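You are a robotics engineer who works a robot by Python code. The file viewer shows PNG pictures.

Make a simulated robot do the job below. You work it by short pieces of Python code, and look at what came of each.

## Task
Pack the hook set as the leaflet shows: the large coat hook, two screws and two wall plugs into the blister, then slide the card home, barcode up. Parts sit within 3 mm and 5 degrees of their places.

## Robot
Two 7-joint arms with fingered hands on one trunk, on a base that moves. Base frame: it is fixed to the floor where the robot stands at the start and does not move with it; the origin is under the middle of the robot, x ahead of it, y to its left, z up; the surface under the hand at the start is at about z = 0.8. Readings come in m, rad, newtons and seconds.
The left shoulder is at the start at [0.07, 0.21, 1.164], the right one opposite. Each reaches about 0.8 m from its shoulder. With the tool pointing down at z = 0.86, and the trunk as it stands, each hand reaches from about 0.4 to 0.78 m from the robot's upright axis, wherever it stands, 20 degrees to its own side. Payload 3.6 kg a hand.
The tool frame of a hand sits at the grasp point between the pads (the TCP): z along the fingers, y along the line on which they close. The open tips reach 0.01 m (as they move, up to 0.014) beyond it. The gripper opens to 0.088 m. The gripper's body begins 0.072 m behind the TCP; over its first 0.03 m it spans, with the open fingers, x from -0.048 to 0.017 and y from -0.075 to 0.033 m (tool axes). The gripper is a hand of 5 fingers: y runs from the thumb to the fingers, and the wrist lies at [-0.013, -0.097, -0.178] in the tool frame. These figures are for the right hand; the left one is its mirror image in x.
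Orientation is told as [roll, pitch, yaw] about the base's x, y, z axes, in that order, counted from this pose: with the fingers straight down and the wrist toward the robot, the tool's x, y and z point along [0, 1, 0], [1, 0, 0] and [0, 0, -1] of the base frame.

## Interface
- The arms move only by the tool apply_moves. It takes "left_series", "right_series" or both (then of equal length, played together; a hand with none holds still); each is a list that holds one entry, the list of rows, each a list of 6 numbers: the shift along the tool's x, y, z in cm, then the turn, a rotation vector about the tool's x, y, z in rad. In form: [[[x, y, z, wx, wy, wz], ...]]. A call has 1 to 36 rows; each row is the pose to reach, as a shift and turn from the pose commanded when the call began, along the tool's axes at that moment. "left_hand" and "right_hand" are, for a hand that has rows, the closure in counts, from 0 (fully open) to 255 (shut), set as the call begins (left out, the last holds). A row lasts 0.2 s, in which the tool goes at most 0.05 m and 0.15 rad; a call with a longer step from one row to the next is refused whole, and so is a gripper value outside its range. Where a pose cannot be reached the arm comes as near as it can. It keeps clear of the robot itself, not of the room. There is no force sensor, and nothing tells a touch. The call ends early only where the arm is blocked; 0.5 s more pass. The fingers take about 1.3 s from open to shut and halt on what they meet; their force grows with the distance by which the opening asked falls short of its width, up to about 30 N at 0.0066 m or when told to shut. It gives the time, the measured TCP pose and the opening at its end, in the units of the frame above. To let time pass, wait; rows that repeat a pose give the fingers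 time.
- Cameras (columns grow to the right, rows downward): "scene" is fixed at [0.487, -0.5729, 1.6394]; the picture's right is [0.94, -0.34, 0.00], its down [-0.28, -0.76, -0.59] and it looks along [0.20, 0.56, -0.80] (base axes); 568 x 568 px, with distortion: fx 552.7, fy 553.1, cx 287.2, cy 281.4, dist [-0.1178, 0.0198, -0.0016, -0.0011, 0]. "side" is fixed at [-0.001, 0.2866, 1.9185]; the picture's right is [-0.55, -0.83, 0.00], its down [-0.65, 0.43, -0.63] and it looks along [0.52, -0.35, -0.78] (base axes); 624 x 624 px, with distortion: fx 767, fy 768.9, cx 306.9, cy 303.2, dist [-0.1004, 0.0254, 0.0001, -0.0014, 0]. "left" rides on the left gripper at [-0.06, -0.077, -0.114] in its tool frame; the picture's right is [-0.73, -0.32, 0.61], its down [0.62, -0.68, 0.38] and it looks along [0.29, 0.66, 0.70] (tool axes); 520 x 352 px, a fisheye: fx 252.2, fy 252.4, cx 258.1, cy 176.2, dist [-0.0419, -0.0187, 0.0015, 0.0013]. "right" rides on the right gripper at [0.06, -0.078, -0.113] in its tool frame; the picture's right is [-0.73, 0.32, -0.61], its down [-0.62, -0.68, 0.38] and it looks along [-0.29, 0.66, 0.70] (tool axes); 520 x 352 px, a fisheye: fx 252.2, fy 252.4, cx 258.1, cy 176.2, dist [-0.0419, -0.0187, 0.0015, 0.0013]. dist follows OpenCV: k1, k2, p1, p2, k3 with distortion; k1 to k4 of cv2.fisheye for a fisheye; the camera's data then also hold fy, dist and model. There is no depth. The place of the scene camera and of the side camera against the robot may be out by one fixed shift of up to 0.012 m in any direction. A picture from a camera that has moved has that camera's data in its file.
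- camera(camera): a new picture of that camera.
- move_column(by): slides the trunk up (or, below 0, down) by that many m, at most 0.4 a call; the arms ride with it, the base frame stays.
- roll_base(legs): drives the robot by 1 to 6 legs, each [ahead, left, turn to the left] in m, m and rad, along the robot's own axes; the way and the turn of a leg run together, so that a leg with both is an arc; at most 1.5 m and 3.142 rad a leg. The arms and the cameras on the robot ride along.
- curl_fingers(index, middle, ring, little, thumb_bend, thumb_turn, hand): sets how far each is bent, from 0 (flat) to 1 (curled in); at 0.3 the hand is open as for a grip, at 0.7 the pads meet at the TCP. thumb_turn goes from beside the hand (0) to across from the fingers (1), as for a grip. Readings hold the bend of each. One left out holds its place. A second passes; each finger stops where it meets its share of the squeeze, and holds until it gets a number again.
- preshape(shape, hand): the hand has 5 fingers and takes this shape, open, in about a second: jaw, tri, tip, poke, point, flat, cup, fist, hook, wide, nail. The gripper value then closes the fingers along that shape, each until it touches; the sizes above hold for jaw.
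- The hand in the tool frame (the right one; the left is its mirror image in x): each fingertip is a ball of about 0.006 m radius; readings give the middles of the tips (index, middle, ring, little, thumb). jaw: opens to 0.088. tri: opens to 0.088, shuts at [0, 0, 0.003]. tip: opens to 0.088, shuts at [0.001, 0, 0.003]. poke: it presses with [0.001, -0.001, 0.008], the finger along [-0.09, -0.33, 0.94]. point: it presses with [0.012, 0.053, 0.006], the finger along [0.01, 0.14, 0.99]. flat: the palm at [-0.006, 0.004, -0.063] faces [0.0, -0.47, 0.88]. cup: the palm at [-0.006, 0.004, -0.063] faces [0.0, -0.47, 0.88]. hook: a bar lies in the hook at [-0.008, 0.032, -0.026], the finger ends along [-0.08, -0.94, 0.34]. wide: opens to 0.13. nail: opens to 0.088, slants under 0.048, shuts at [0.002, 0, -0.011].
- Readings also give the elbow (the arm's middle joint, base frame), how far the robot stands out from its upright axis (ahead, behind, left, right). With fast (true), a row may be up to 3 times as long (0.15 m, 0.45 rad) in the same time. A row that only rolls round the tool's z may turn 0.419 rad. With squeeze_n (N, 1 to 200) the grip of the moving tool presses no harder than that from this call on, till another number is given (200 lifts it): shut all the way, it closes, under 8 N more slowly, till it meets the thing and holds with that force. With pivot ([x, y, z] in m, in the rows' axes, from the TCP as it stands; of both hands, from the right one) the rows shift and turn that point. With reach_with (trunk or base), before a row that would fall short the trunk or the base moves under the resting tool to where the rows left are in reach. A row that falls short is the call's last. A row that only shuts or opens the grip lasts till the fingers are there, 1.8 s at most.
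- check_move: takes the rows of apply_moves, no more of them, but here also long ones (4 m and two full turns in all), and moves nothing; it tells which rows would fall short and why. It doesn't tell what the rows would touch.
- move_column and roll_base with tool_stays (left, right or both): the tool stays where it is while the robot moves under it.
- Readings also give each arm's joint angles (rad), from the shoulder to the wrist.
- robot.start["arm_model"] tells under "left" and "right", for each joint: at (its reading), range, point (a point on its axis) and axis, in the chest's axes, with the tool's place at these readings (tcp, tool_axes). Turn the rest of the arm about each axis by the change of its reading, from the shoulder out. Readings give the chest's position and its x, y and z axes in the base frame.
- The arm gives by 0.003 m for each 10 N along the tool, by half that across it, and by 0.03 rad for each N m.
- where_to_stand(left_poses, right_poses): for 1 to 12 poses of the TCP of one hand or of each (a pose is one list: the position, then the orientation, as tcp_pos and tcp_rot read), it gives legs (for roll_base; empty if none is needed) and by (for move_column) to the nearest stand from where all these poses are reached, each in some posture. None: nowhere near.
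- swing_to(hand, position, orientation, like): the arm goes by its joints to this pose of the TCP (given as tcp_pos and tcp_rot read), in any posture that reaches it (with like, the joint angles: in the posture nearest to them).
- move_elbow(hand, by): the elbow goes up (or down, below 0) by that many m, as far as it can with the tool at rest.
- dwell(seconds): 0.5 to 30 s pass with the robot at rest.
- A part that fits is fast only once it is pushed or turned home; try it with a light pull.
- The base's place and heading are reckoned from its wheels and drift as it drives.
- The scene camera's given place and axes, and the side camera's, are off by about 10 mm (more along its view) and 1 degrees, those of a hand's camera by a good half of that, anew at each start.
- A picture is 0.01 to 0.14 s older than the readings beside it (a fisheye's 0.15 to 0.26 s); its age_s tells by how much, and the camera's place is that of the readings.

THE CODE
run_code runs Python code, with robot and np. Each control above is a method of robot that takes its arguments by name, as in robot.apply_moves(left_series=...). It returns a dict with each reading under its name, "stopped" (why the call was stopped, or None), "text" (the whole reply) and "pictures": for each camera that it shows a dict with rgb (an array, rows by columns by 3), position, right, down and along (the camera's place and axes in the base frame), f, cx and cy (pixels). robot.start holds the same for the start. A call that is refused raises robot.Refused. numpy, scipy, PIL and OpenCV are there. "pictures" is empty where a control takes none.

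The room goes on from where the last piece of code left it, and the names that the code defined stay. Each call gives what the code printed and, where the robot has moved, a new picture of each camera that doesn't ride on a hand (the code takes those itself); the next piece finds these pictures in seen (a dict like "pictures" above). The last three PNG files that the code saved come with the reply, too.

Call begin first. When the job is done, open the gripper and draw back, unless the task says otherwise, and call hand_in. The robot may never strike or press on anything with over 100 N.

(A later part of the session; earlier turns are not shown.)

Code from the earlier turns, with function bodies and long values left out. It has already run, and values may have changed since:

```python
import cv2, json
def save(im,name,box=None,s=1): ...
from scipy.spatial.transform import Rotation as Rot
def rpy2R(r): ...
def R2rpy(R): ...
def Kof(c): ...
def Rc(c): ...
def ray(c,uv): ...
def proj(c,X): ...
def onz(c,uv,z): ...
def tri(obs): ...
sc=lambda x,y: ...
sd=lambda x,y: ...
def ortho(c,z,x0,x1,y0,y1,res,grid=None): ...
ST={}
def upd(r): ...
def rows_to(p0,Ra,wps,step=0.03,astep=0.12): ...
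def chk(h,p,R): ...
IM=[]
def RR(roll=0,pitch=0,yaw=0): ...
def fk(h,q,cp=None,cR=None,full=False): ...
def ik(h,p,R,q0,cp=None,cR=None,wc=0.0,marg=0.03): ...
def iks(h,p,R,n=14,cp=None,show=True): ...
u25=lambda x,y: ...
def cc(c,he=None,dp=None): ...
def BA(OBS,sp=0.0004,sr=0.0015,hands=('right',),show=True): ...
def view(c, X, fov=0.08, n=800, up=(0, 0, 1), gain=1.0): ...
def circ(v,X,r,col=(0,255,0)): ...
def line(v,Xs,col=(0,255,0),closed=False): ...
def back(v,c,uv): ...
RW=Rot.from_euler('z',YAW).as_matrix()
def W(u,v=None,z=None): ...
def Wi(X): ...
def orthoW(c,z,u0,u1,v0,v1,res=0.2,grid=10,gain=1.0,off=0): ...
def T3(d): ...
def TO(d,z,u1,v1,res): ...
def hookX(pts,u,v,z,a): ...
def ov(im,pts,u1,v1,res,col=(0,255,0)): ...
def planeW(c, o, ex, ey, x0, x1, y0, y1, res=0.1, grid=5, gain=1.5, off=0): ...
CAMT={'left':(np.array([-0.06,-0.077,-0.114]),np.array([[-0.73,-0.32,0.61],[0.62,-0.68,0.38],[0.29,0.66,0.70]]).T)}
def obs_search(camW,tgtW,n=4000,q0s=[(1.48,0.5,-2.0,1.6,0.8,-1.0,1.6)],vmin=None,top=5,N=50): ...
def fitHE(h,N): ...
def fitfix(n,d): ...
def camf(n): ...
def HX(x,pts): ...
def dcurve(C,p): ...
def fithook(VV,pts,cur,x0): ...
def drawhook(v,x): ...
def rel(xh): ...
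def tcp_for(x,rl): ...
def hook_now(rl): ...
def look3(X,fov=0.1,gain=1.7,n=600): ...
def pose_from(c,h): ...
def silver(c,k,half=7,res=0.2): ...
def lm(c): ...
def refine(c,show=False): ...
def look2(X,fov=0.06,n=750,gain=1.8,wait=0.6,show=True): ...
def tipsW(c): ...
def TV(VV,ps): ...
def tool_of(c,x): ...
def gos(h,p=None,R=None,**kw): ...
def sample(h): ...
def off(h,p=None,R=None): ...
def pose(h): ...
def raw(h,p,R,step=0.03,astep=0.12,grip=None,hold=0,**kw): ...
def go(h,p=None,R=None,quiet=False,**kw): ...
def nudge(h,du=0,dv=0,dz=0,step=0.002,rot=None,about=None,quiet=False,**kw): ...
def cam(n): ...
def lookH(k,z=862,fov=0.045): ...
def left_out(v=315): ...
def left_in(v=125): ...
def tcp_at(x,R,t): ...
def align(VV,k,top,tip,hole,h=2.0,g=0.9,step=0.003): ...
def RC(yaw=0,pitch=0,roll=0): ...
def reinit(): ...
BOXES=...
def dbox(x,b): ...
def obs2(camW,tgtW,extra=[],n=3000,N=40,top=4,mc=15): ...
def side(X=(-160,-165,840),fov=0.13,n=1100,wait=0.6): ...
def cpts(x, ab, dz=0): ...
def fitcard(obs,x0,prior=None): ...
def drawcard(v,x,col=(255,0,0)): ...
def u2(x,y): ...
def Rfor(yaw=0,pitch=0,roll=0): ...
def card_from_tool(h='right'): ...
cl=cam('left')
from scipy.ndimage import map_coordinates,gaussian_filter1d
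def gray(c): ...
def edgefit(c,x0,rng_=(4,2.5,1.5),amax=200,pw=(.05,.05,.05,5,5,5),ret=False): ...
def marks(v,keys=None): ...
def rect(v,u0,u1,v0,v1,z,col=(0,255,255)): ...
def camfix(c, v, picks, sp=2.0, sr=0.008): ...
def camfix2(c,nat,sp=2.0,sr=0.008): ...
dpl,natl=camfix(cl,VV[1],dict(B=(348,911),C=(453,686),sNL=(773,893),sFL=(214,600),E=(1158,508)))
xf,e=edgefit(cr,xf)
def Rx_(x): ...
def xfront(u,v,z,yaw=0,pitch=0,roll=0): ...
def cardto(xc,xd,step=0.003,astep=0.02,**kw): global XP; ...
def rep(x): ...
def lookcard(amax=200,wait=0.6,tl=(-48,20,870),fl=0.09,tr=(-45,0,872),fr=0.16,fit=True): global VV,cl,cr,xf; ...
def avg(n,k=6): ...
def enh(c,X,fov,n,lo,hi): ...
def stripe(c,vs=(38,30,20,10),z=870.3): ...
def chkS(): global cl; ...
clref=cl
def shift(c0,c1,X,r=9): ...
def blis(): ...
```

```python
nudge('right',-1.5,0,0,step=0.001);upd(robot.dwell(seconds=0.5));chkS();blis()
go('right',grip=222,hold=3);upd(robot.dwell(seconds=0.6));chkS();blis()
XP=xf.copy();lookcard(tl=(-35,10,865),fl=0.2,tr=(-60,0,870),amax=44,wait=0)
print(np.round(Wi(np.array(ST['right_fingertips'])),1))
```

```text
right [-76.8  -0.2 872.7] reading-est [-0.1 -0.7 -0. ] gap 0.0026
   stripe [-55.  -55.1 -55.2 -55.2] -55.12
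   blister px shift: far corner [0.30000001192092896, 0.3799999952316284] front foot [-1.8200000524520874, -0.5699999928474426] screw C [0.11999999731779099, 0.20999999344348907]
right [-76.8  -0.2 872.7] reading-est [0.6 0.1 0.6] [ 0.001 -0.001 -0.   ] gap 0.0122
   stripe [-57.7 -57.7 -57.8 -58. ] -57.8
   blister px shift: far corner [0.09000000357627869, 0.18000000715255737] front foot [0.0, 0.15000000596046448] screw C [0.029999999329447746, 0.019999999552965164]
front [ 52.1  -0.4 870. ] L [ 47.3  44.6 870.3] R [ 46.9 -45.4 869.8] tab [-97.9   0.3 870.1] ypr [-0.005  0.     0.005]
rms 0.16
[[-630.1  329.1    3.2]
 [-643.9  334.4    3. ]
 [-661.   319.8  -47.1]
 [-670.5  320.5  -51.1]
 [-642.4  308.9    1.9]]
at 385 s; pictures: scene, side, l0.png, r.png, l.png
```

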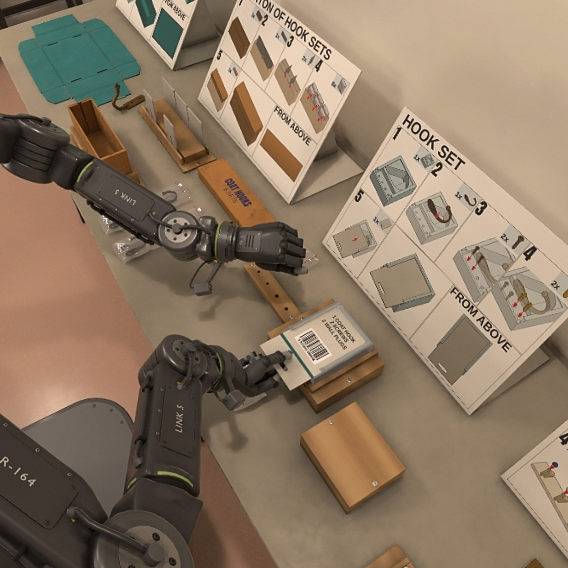

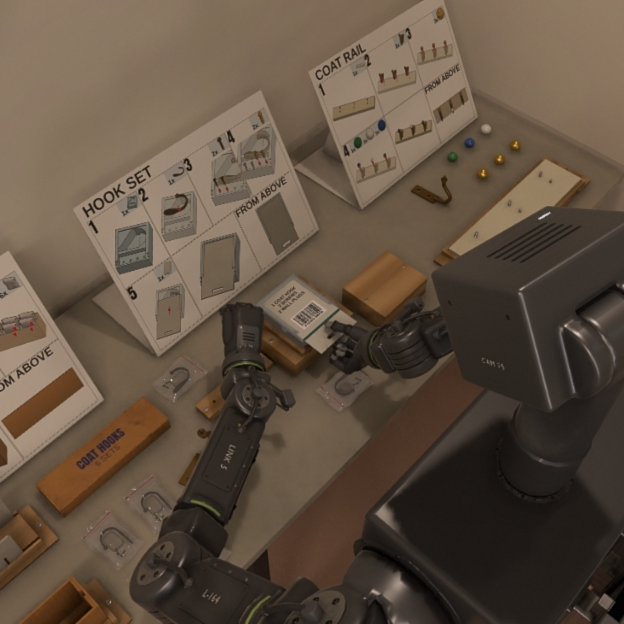

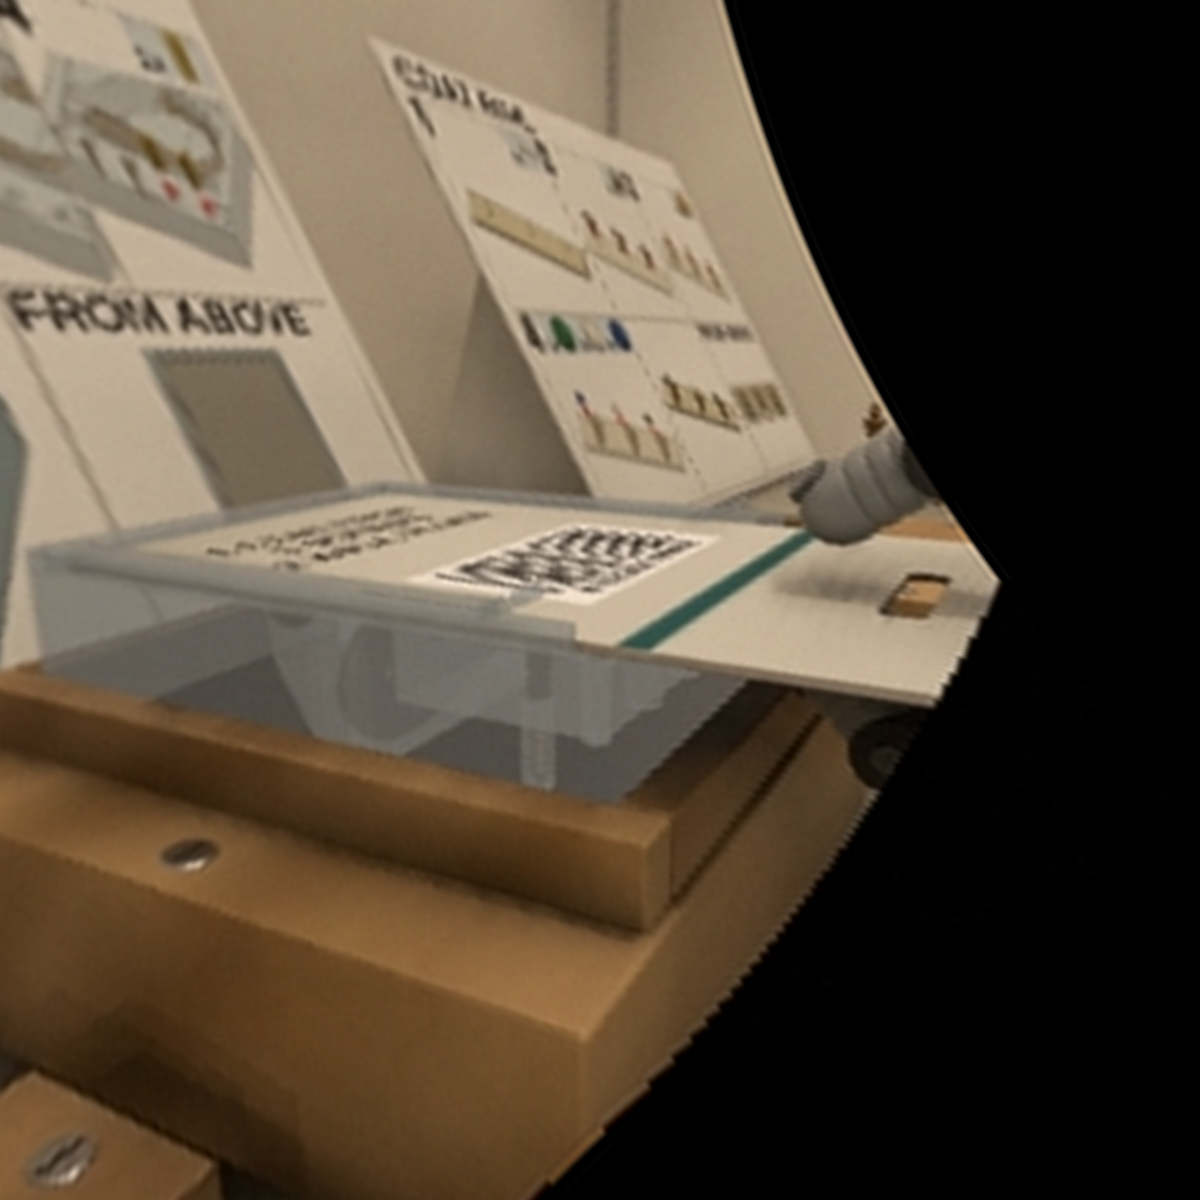

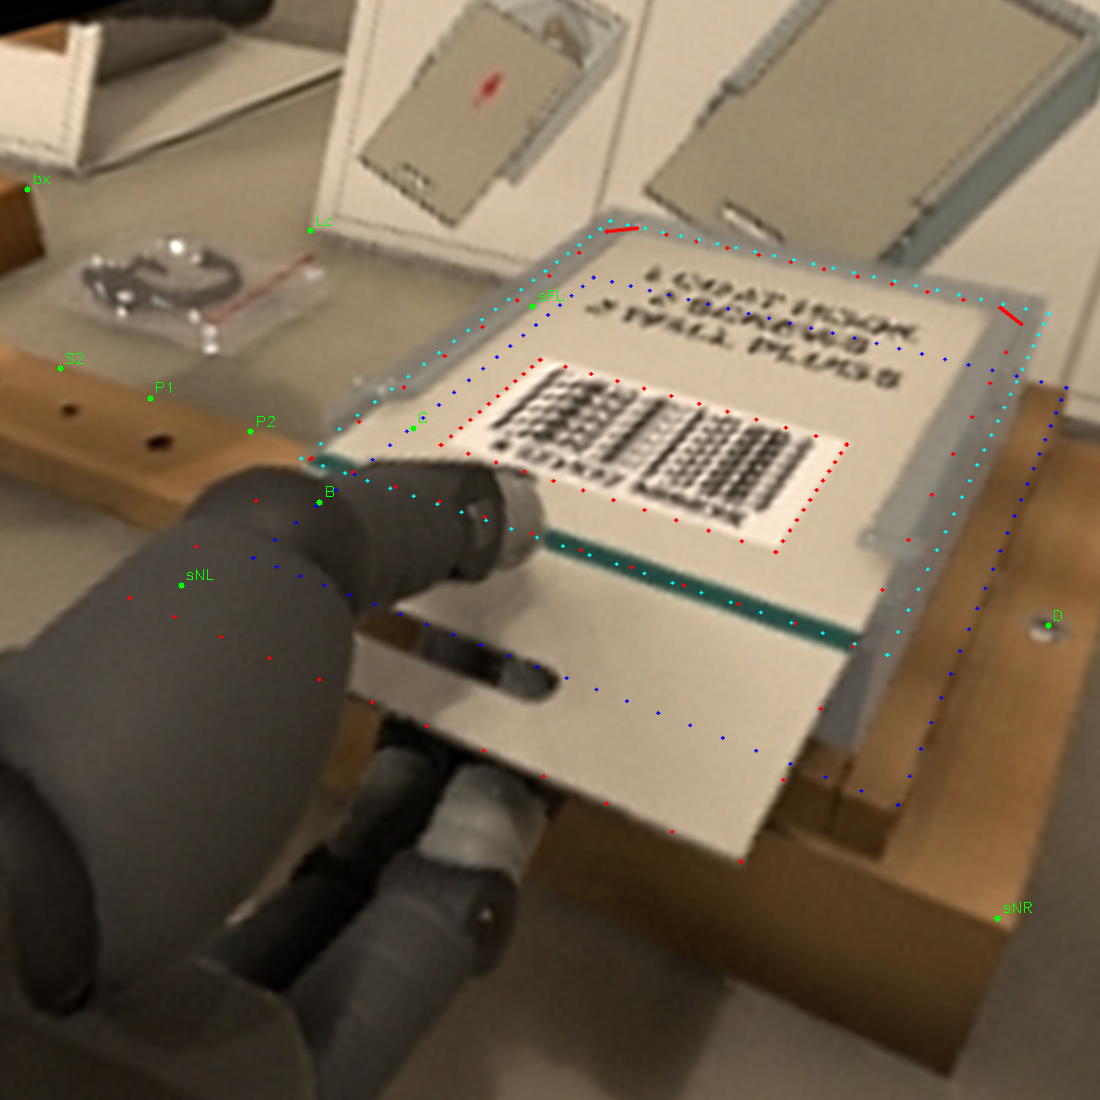

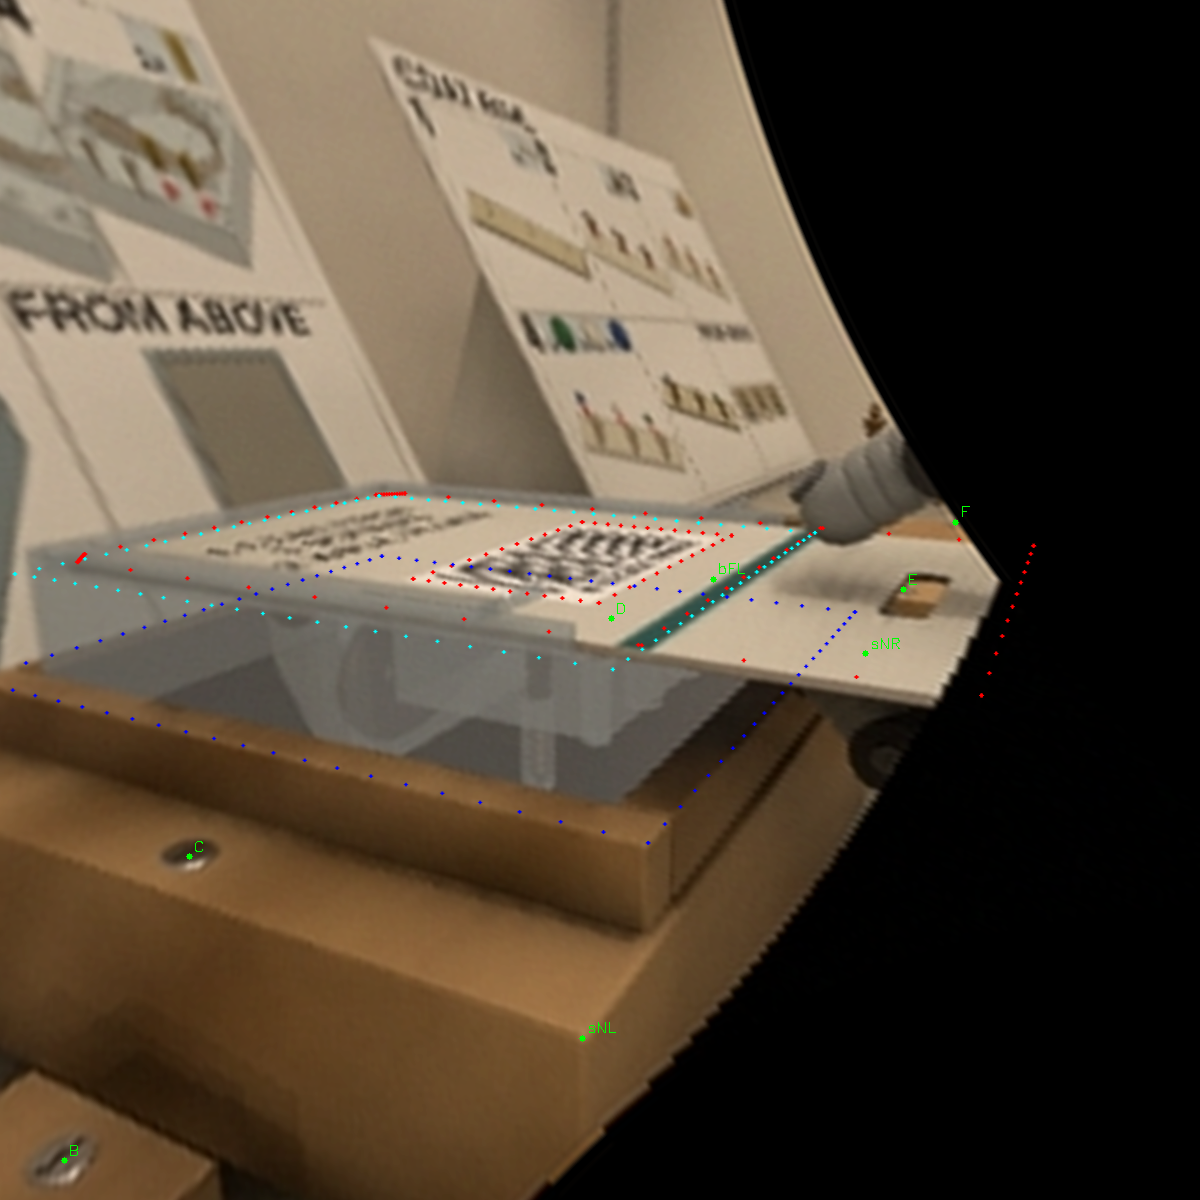

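```python
nudge('right',-45,0,0,step=0.003);upd(robot.dwell(seconds=0.6));chkS();blis()
XP=xf.copy();lookcard(tl=(-35,10,865),fl=0.2,tr=(-40,0,870),amax=44,wait=0)
# side-by-side of the left edge in earlier and present left pictures
Ls=[c for c in IM if c['name']=='left'][-13:]
ims=[]
for c in [Ls[-10],Ls[-7],Ls[-5],Ls[-1]]:
    c=dict(c);c['dp']=dpl;print(stripe(c));ims.append(enh(c,(-53,45,869),0.025,600,50,190)['rgb'])
save(np.vstack([np.hstack(ims[:2]),np.hstack(ims[2:])]),'l0.png')
```

```text
right [-121.4   -0.   872.8] reading-est [ 1.   1.5 -0.1] gap 0.0123
   stripe [-57.7 -57.8 -57.9 -58. ] -57.85
   blister px shift: far corner [0.17000000178813934, 0.30000001192092896] front foot [-0.029999999329447746, 0.23999999463558197] screw C [-0.03999999910593033, 0.25999999046325684]
front [ 51.9  -0.8 870.5] L [ 47.1  44.2 870.7] R [ 46.7 -45.8 870.2] tab [-98.1  -0.1 869.9] ypr [-0.005 -0.004  0.005]
rms 0.06
[-56.4 -56.4 -56.5 -56.6]
[-55.2 -55.3 -55.4 -55.4]
[-55.  -55.1 -55.2 -55.2]
[-57.7 -57.8 -57.9 -58. ]
at 389 s; pictures: scene, side, r.png, l.png, l0.png
```

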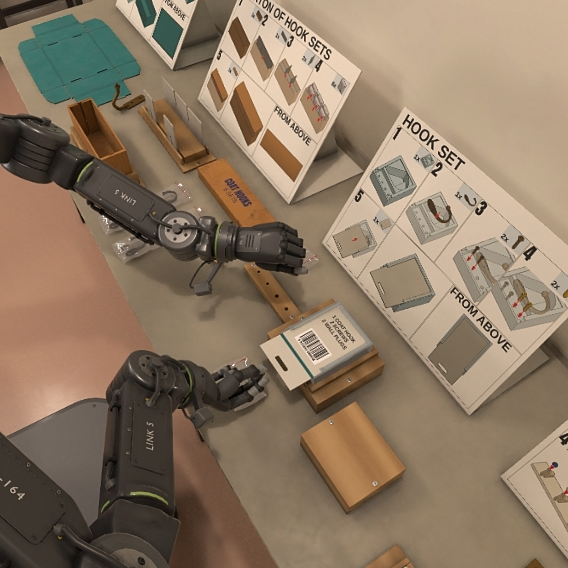

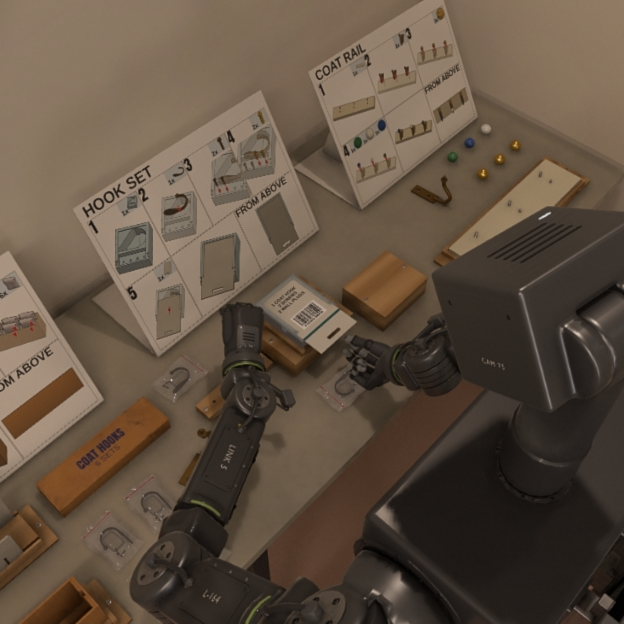

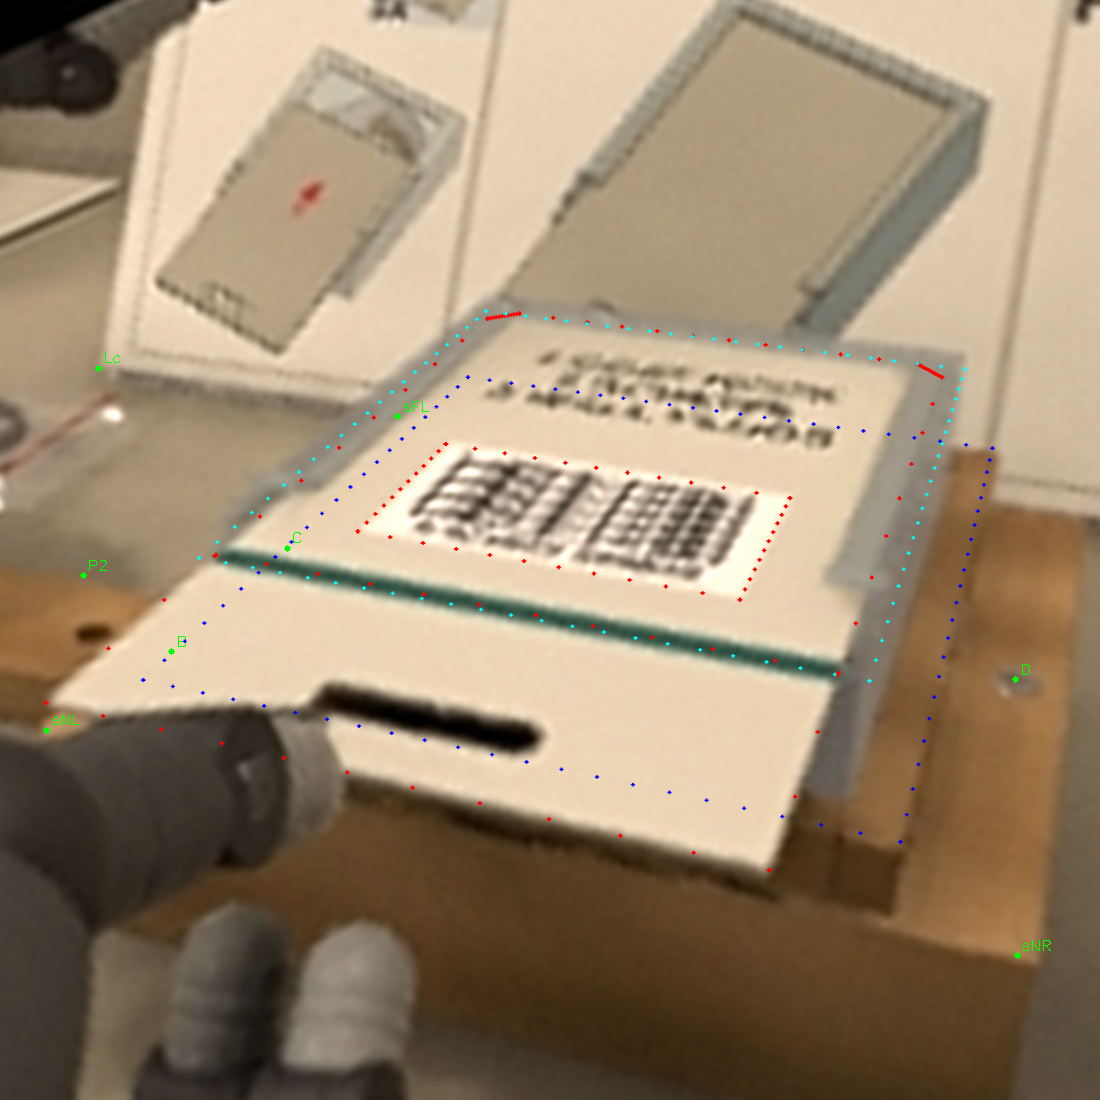

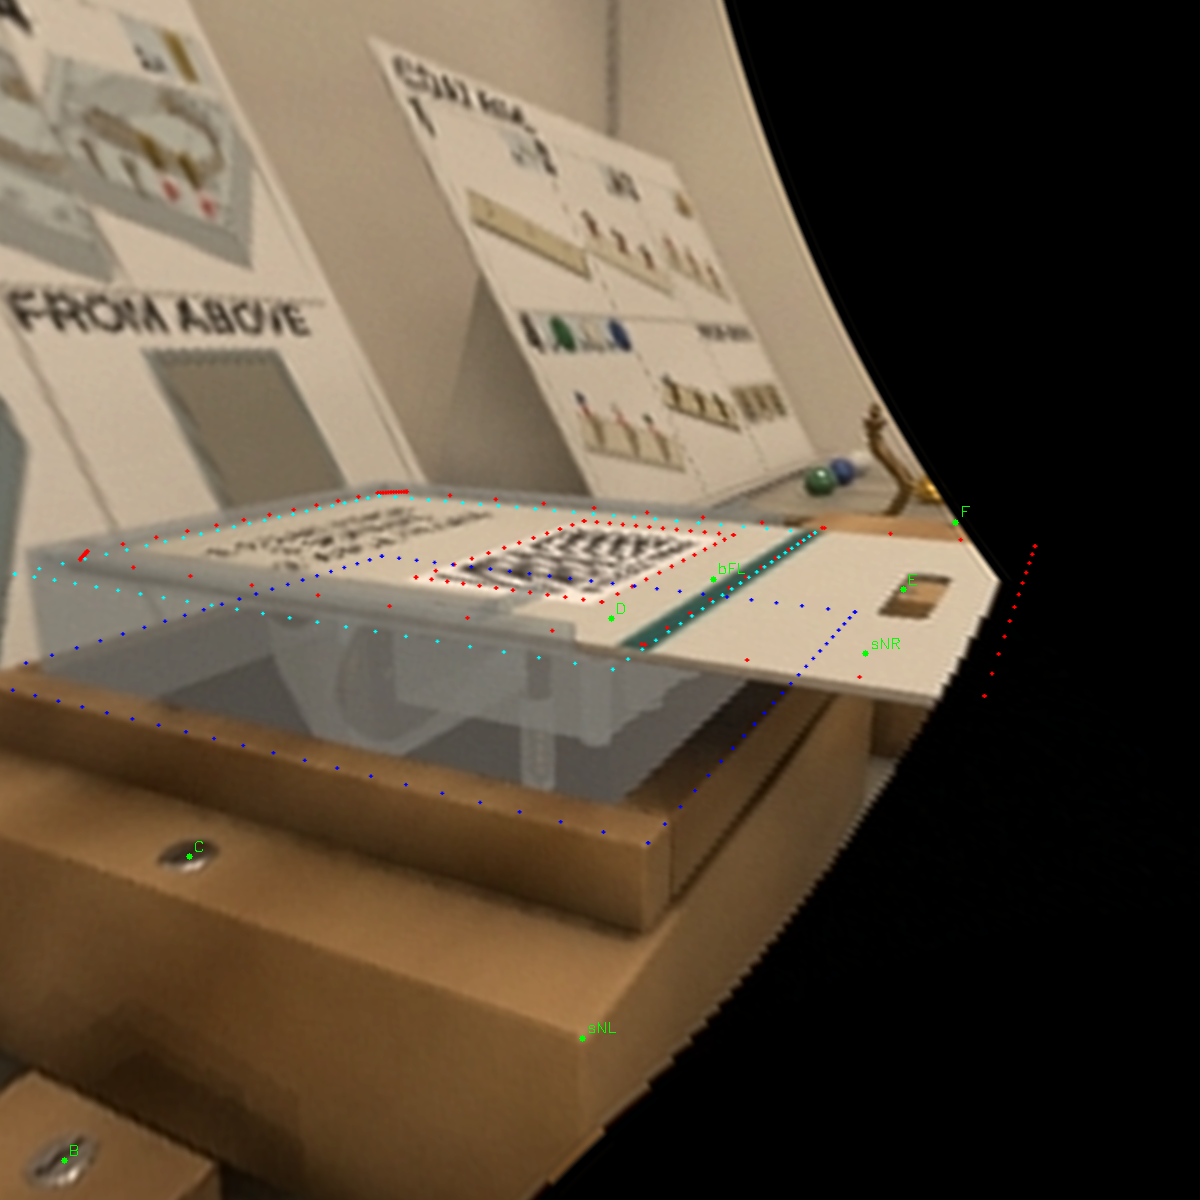

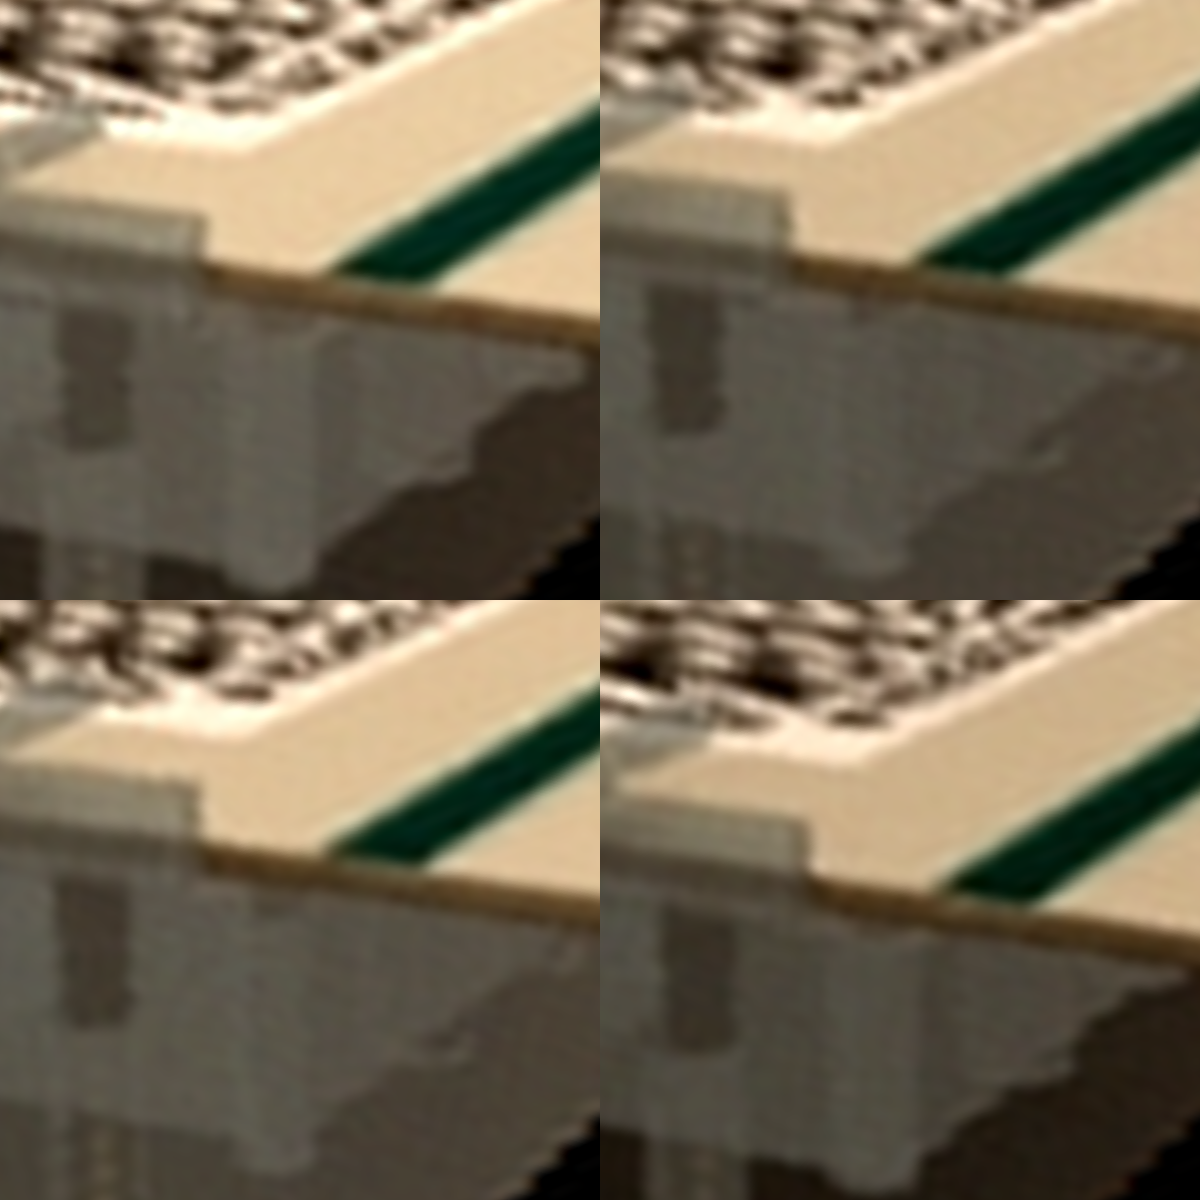

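```python
p,R=pose('right')
go('right',W(-160,-10,885),R,step=0.01)
go('right',W(-170,-200,950),Rfor(),step=0.02)
BX=[b for b in BOXES];print(BX)
res=obs2((25,10,975),(45,0,870),extra=[],n=3000,mc=25)
```

```text
right [-160.  -10.  885.] reading-est [ 0.8 -0.2 -0.5] [ 0.001 -0.002  0.   ] gap 0.0123
right [-170. -200.  950.] reading-est [ 1.1 -0.5  1.1] [0.005 0.001 0.006] gap 0.0123
[((-66, 66), (-75, 75), (790, 838)), ((-64, 64), (-56, 56), (790, 873)), ((-20, 12), (74, 240), (790, 813)), ((-90, -20), (250, 345), (790, 868)), ((30, 85), (285, 520), (790, 826)), ((-161, -9), (-228, -102), (790, 846)), ((-240, 400), (-800, 800), (700, 805))]
cands 0
at 393 s; pictures: scene, side
```

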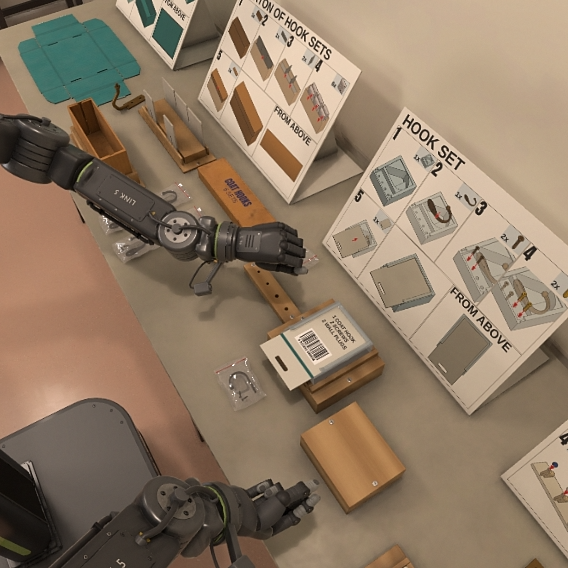

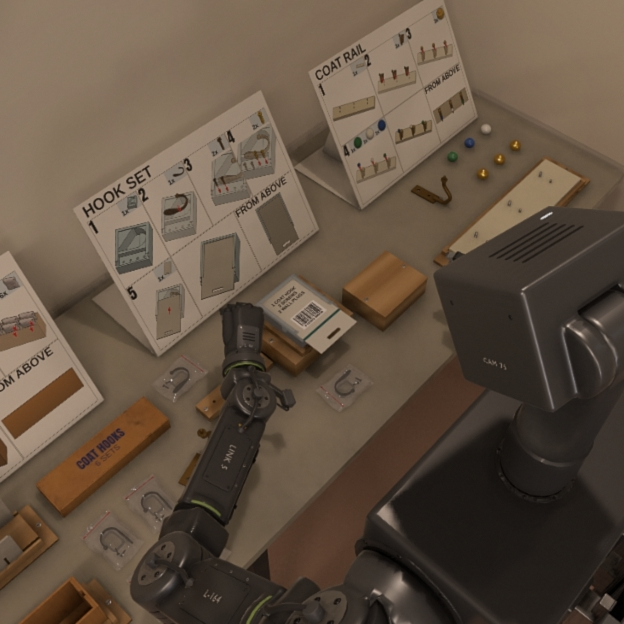

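```python
EX=[((-100,0),(-46,46),(865,873))]
RES={}
for cp in [(0,60,1000),(10,110,980),(-30,30,1010),(20,130,950)]:
    print(cp);RES[cp]=obs2(cp,(45,0,870),extra=EX,n=1500,N=20,top=2,mc=25)
```

```text
(0, 60, 1000)
cands 15
m 0.17 cl 38 [ 63. 110. 874.] [-0.32 -0.01  0.64] [ 1.05 -0.23 -1.39  0.7   0.33 -1.04  1.74] 0.78 0.19 elbow [-234.  353. 1110.]
m 0.16 cl 36 [ 28. 112. 862.] [-0.26  0.19  0.81] [ 1.11 -0.24 -1.51  0.72  0.62 -1.18  1.87] 0.78 0.08 elbow [-229.  351. 1121.]
(10, 110, 980)
cands 69
m 0.14 cl 85 [ 10. -40. 993.] [ 1.55  0.52 -2.22] [ 1.41 -0.26 -2.19  0.77 -2.45 -0.45  2.19] 0.66 -0.43 elbow [-205.  350. 1188.]
m 0.12 cl 78 [ -8. -39. 984.] [ 1.51  0.56 -2.36] [ 1.44 -0.28 -2.28  0.76 -2.54 -0.55  2.28] 0.70 -0.35 elbow [-206.  346. 1195.]
(-30, 30, 1010)
cands 73
m 0.14 cl 44 [ 81.  70. 917.] [-0.3  -0.35  0.37] [ 1.03 -0.26 -1.39  0.75 -0.03 -0.91  1.68] 0.60 0.34 elbow [-239.  345. 1106.]
m 0.14 cl 37 [ 81.  58. 913.] [-0.42 -0.33  0.41] [ 1.01 -0.26 -1.38  0.73 -0.07 -0.83  1.8 ] 0.50 0.40 elbow [-242.  345. 1101.]
(20, 130, 950)
cands 43
m 0.22 cl 55 [  6. -18. 971.] [ 1.84  0.67 -2.12] [ 1.28 -0.18 -2.11  0.77 -2.4  -0.53  1.7 ] 0.43 -0.42 elbow [-209.  372. 1150.]
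m 0.22 cl 69 [-32.  -6. 987.] [ 1.84  0.53 -2.41] [ 1.3  -0.18 -2.2   0.69 -2.53 -0.92  1.93] 0.78 -0.40 elbow [-207.  373. 1155.]
at 393 s; pictures: none, as the robot has not moved
```

```python
def clear(p,R,extra=EX):
    ct,cR=CAMT['left'];sph=[([0,0,-0.035],0.035),([0.025,0,-0.035],0.03),([0.01,-0.02,-0.08],0.047),([0.013,-0.06,-0.13],0.045),([0.013,-0.097,-0.178],0.06),(ct,0.028)];cl_=1e9
    for s,r in sph:
        x=Wi(p+R@np.array(s));r*=1000;cl_=min(cl_,min(dbox(x,b) for b in BOXES+extra)-r,(135+0.58*(x[2]-804)-x[0])*0.86-r)
    return cl_
def pathchk(way):
    p0,R0=pose('left');q=ST['left_joint angles'];ok=True
    for p1,R1 in way:
        rv=Rot.from_matrix(R0.T@R1).as_rotvec();o=[]
        for t in np.linspace(.2,1,5):
            p_=p0+(p1-p0)*t;R_=R0@Rot.from_rotvec(rv*t).as_matrix();q,e,m,el=ik('left',p_,R_,q,wc=0.3);o.append((round(clear(p_,R_)),round(m,2),round(e,4)));ok&=(e<1e-3 and o[-1][0]>18)
        print(o);p0,R0=p1,R1
    return ok
Rt=RES[(-30,30,1010)][0][4]
way=[(W(32,106,960),pose('left')[1]),(W(55,95,950),Rt),(W(75,70,920),Rt)]
if pathchk(way):
    for p_,R_ in way:go('left',p_,R_,step=0.015,astep=0.08)
    upd(robot.dwell(seconds=0.7));ct_=avg('left',4);ct_['dp']=np.zeros(6);print(lm(ct_),np.round(Wi(ct_['position'])))
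    save(ct_,'l.png',s=2.5);save(orthoW(refine(ct_),870.5,-110,75,-80,80,res=0.15,gain=1.5),'l0.png')
```

```text
[(45, np.float64(0.57), np.float64(0.0)), (52, np.float64(0.58), np.float64(0.0)), (59, np.float64(0.59), np.float64(0.0)), (66, np.float64(0.59), np.float64(0.0)), (72, np.float64(0.6), np.float64(0.0))]
[(87, np.float64(0.55), np.float64(0.0)), (86, np.float64(0.48), np.float64(0.0)), (85, np.float64(0.42), np.float64(0.0)), (85, np.float64(0.36), np.float64(0.0)), (83, np.float64(0.28), np.float64(0.0))]
[(76, np.float64(0.31), np.float64(0.0)), (69, np.float64(0.28), np.float64(0.0)), (61, np.float64(0.25), np.float64(0.0)), (54, np.float64(0.21), np.float64(0.0)), (47, np.float64(0.17), np.float64(0.0))]
left [ 32. 106. 960.] reading-est [ 0.4 -0.5  0.4] [-0.     0.001  0.001] gap 0.0
left [ 55.  95. 950.] reading-est [ 0.6 -0.1 -0.7] [ 0.003 -0.002 -0.001] gap 0.0
left [ 75.  70. 920.] reading-est [-0.4  1.7  0.2] [ 0.004 -0.001 -0.001] gap 0.0
{} [ -37.   30. 1011.]
no landmarks left
at 400 s; pictures: scene, side, l.png, l0.png
```

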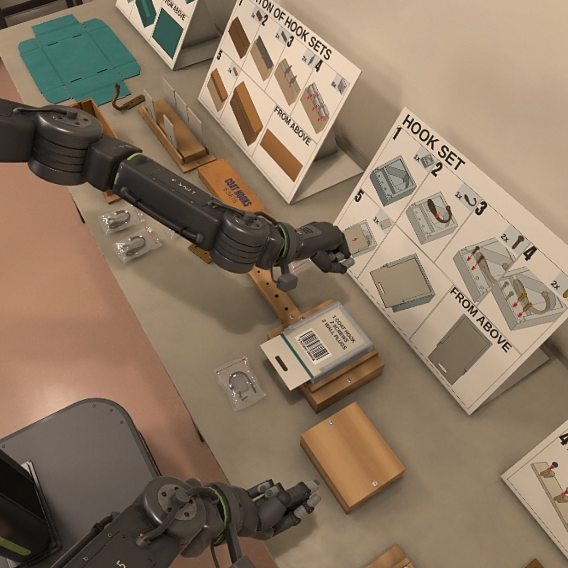

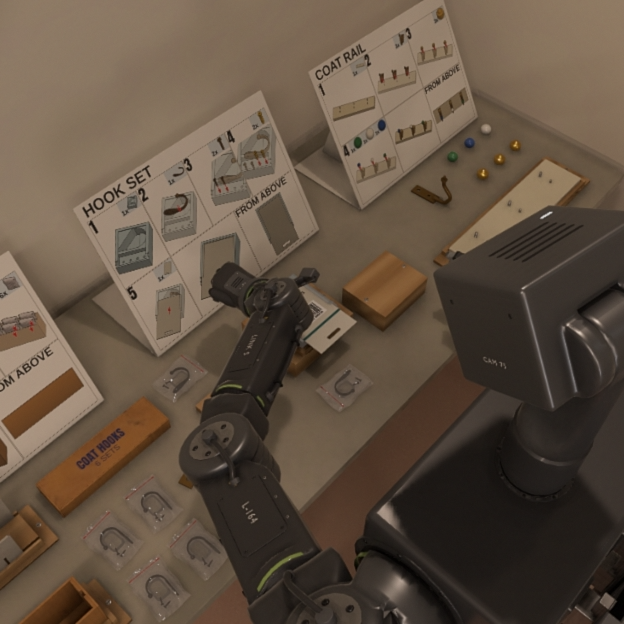

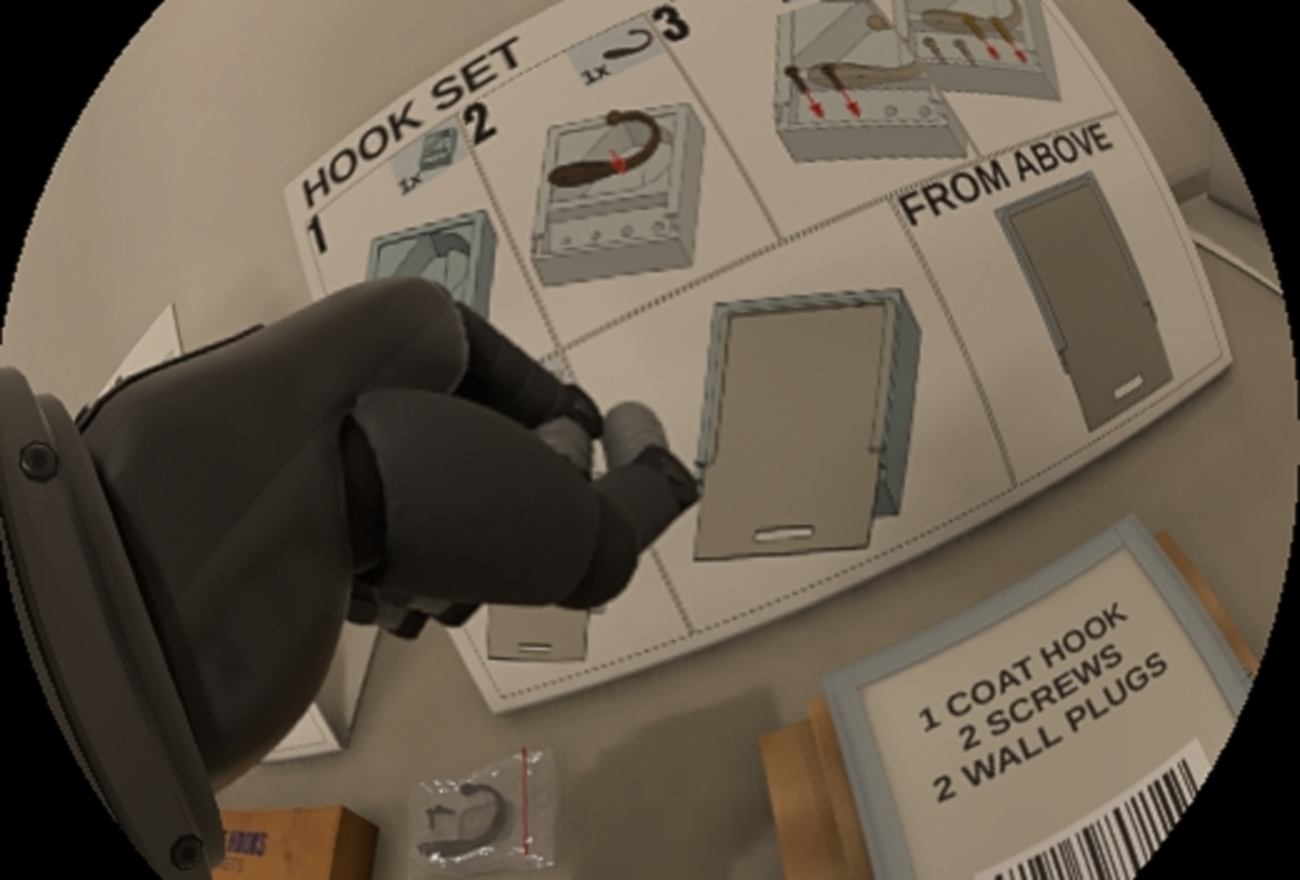

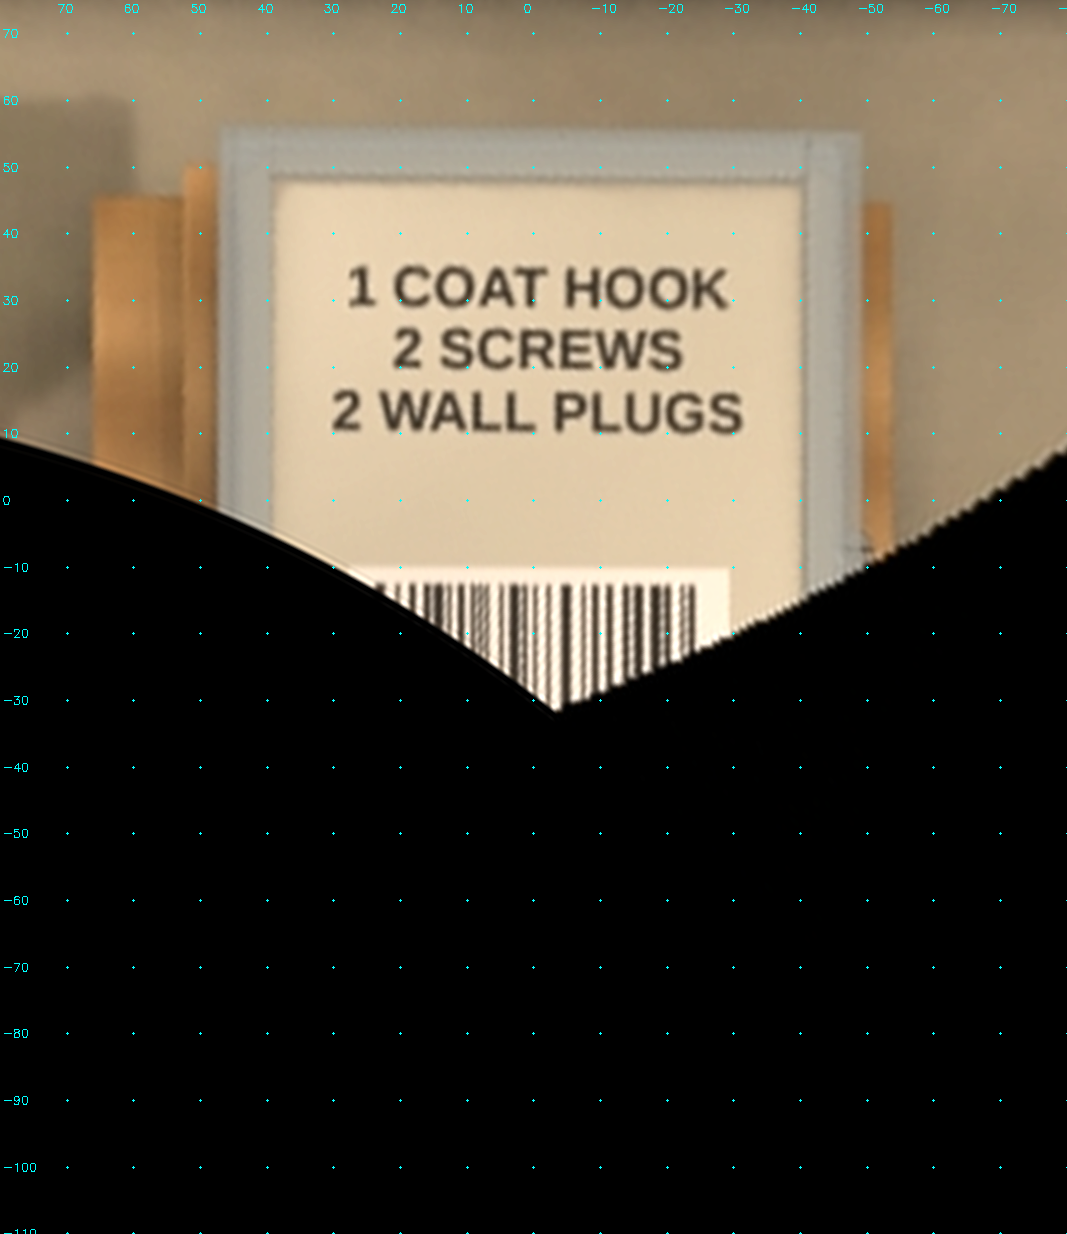

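```python
save(orthoW(ct_,870.5,25,65,-60,60,res=0.1,grid=5,gain=5,off=85),'l0.png')
c=cc(ct_)
def leafpt(uv):
    d=RW.T@ray(c,uv)[0];o=Wi(c['position']);t=(135+0.58*(o[2]-804)-o[0])/(d[0]-0.58*d[2]);return o+t*d
C0=leafpt(u25(1085,300));e1=np.array([0,-1,0.]);e2=-np.array([0.58,0,1])/np.hypot(0.58,1)
g=np.arange(-75,75,0.14);A,B=np.meshgrid(g,g);P=C0+A[...,None]*e1+B[...,None]*e2
uv=proj(c,W(P.reshape(-1,3))).reshape(*A.shape,2).astype(np.float32)
save(np.clip(cv2.remap(np.asarray(c['rgb']).astype(np.float32),uv[...,0],uv[...,1],cv2.INTER_LANCZOS4)*1.9,0,255),'l.png')
```

```text
at 400 s; pictures: l0.png, l.png
```

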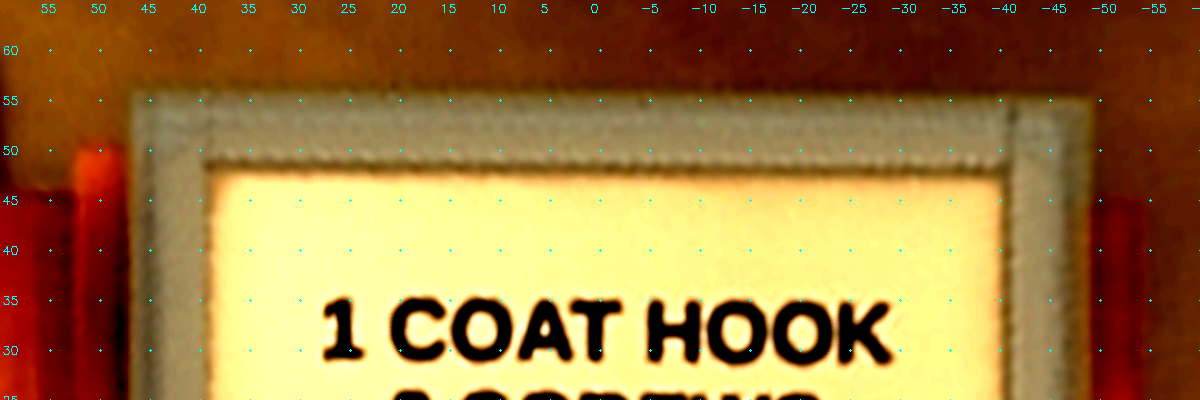

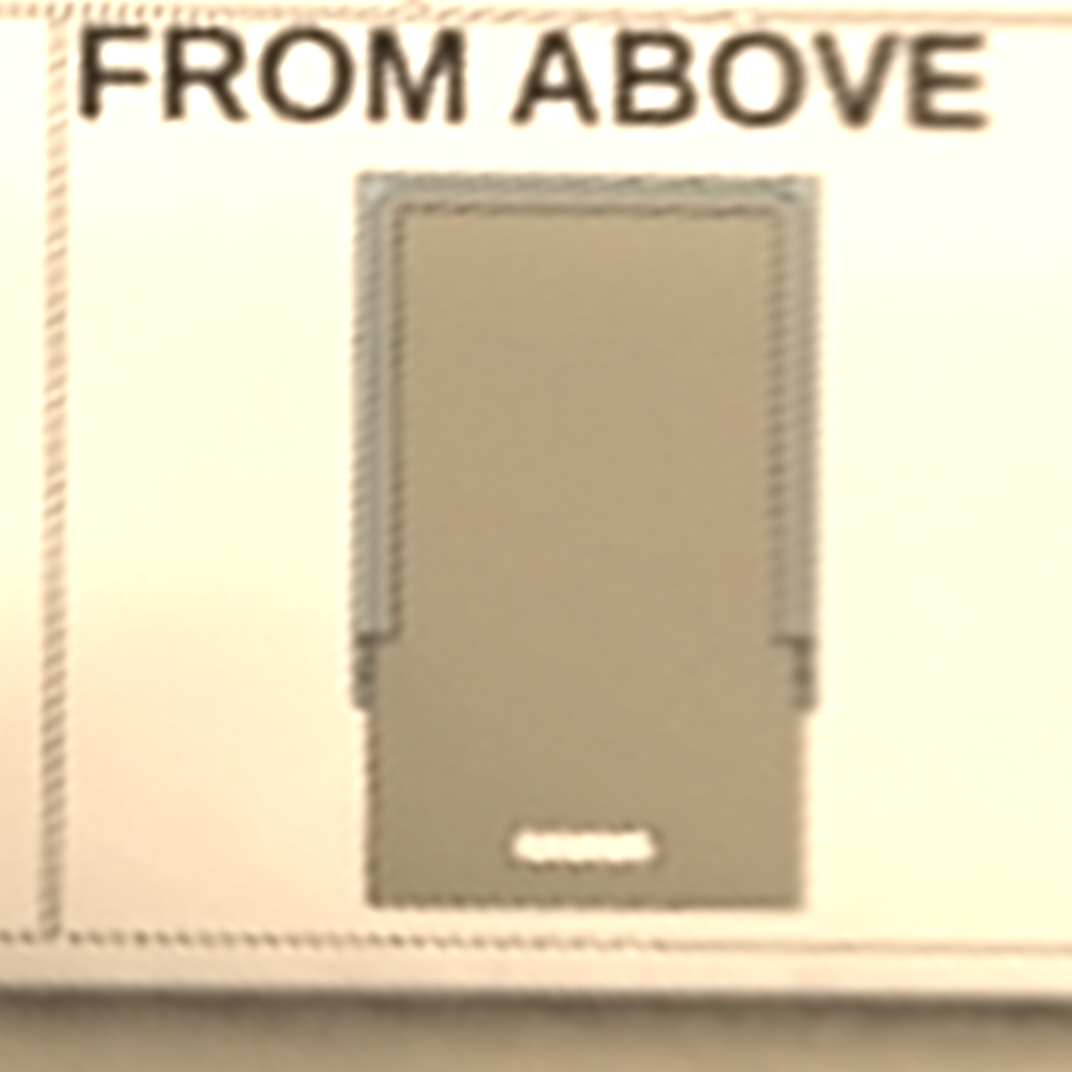

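```python
EX=[((-100,0),(-46,46),(865,873)),((-170,-85),(-10,70),(790,815))]
for cp in [(-190,40,862),(-200,70,865),(-180,10,865)]:
    print(cp);RES[cp]=obs2(cp,(-42,0,858),extra=EX,n=2000,N=20,top=2,mc=18)
```

```text
(-190, 40, 862)
cands 244
m 0.13 cl 23 [-57.  98. 899.] [ 0.65 -1.02 -0.29] [ 0.29 -0.27 -1.07  1.01 -1.74 -1.13  1.54] 0.61 -0.21 elbow [-395.  348.  976.]
m 0.11 cl 23 [-58. 107. 885.] [ 0.54 -0.95 -0.14] [ 0.27 -0.29 -1.03  1.02 -1.66 -1.15  1.49] 0.58 -0.31 elbow [-400.  343.  977.]
(-200, 70, 865)
cands 407
m 0.27 cl 30 [-59. 121. 862.] [ 0.13 -0.91  0.06] [ 0.26 -0.13 -1.07  1.2  -1.48 -1.    1.65] 0.59 -0.31 elbow [-400.  391.  961.]
m 0.29 cl 28 [-56. 112. 874.] [ 0.3  -0.94 -0.14] [ 0.29 -0.11 -1.11  1.21 -1.49 -0.98  1.58] 0.55 -0.26 elbow [-391.  396.  963.]
(-180, 10, 865)
cands 130
m 0.03 cl 19 [-46.  55. 916.] [ 0.92 -0.97 -0.57] [ 0.43 -0.37 -1.19  0.82 -1.67 -1.15  1.48] 0.54 0.03 elbow [-367.  319. 1002.]
at 400 s; pictures: none, as the robot has not moved
```

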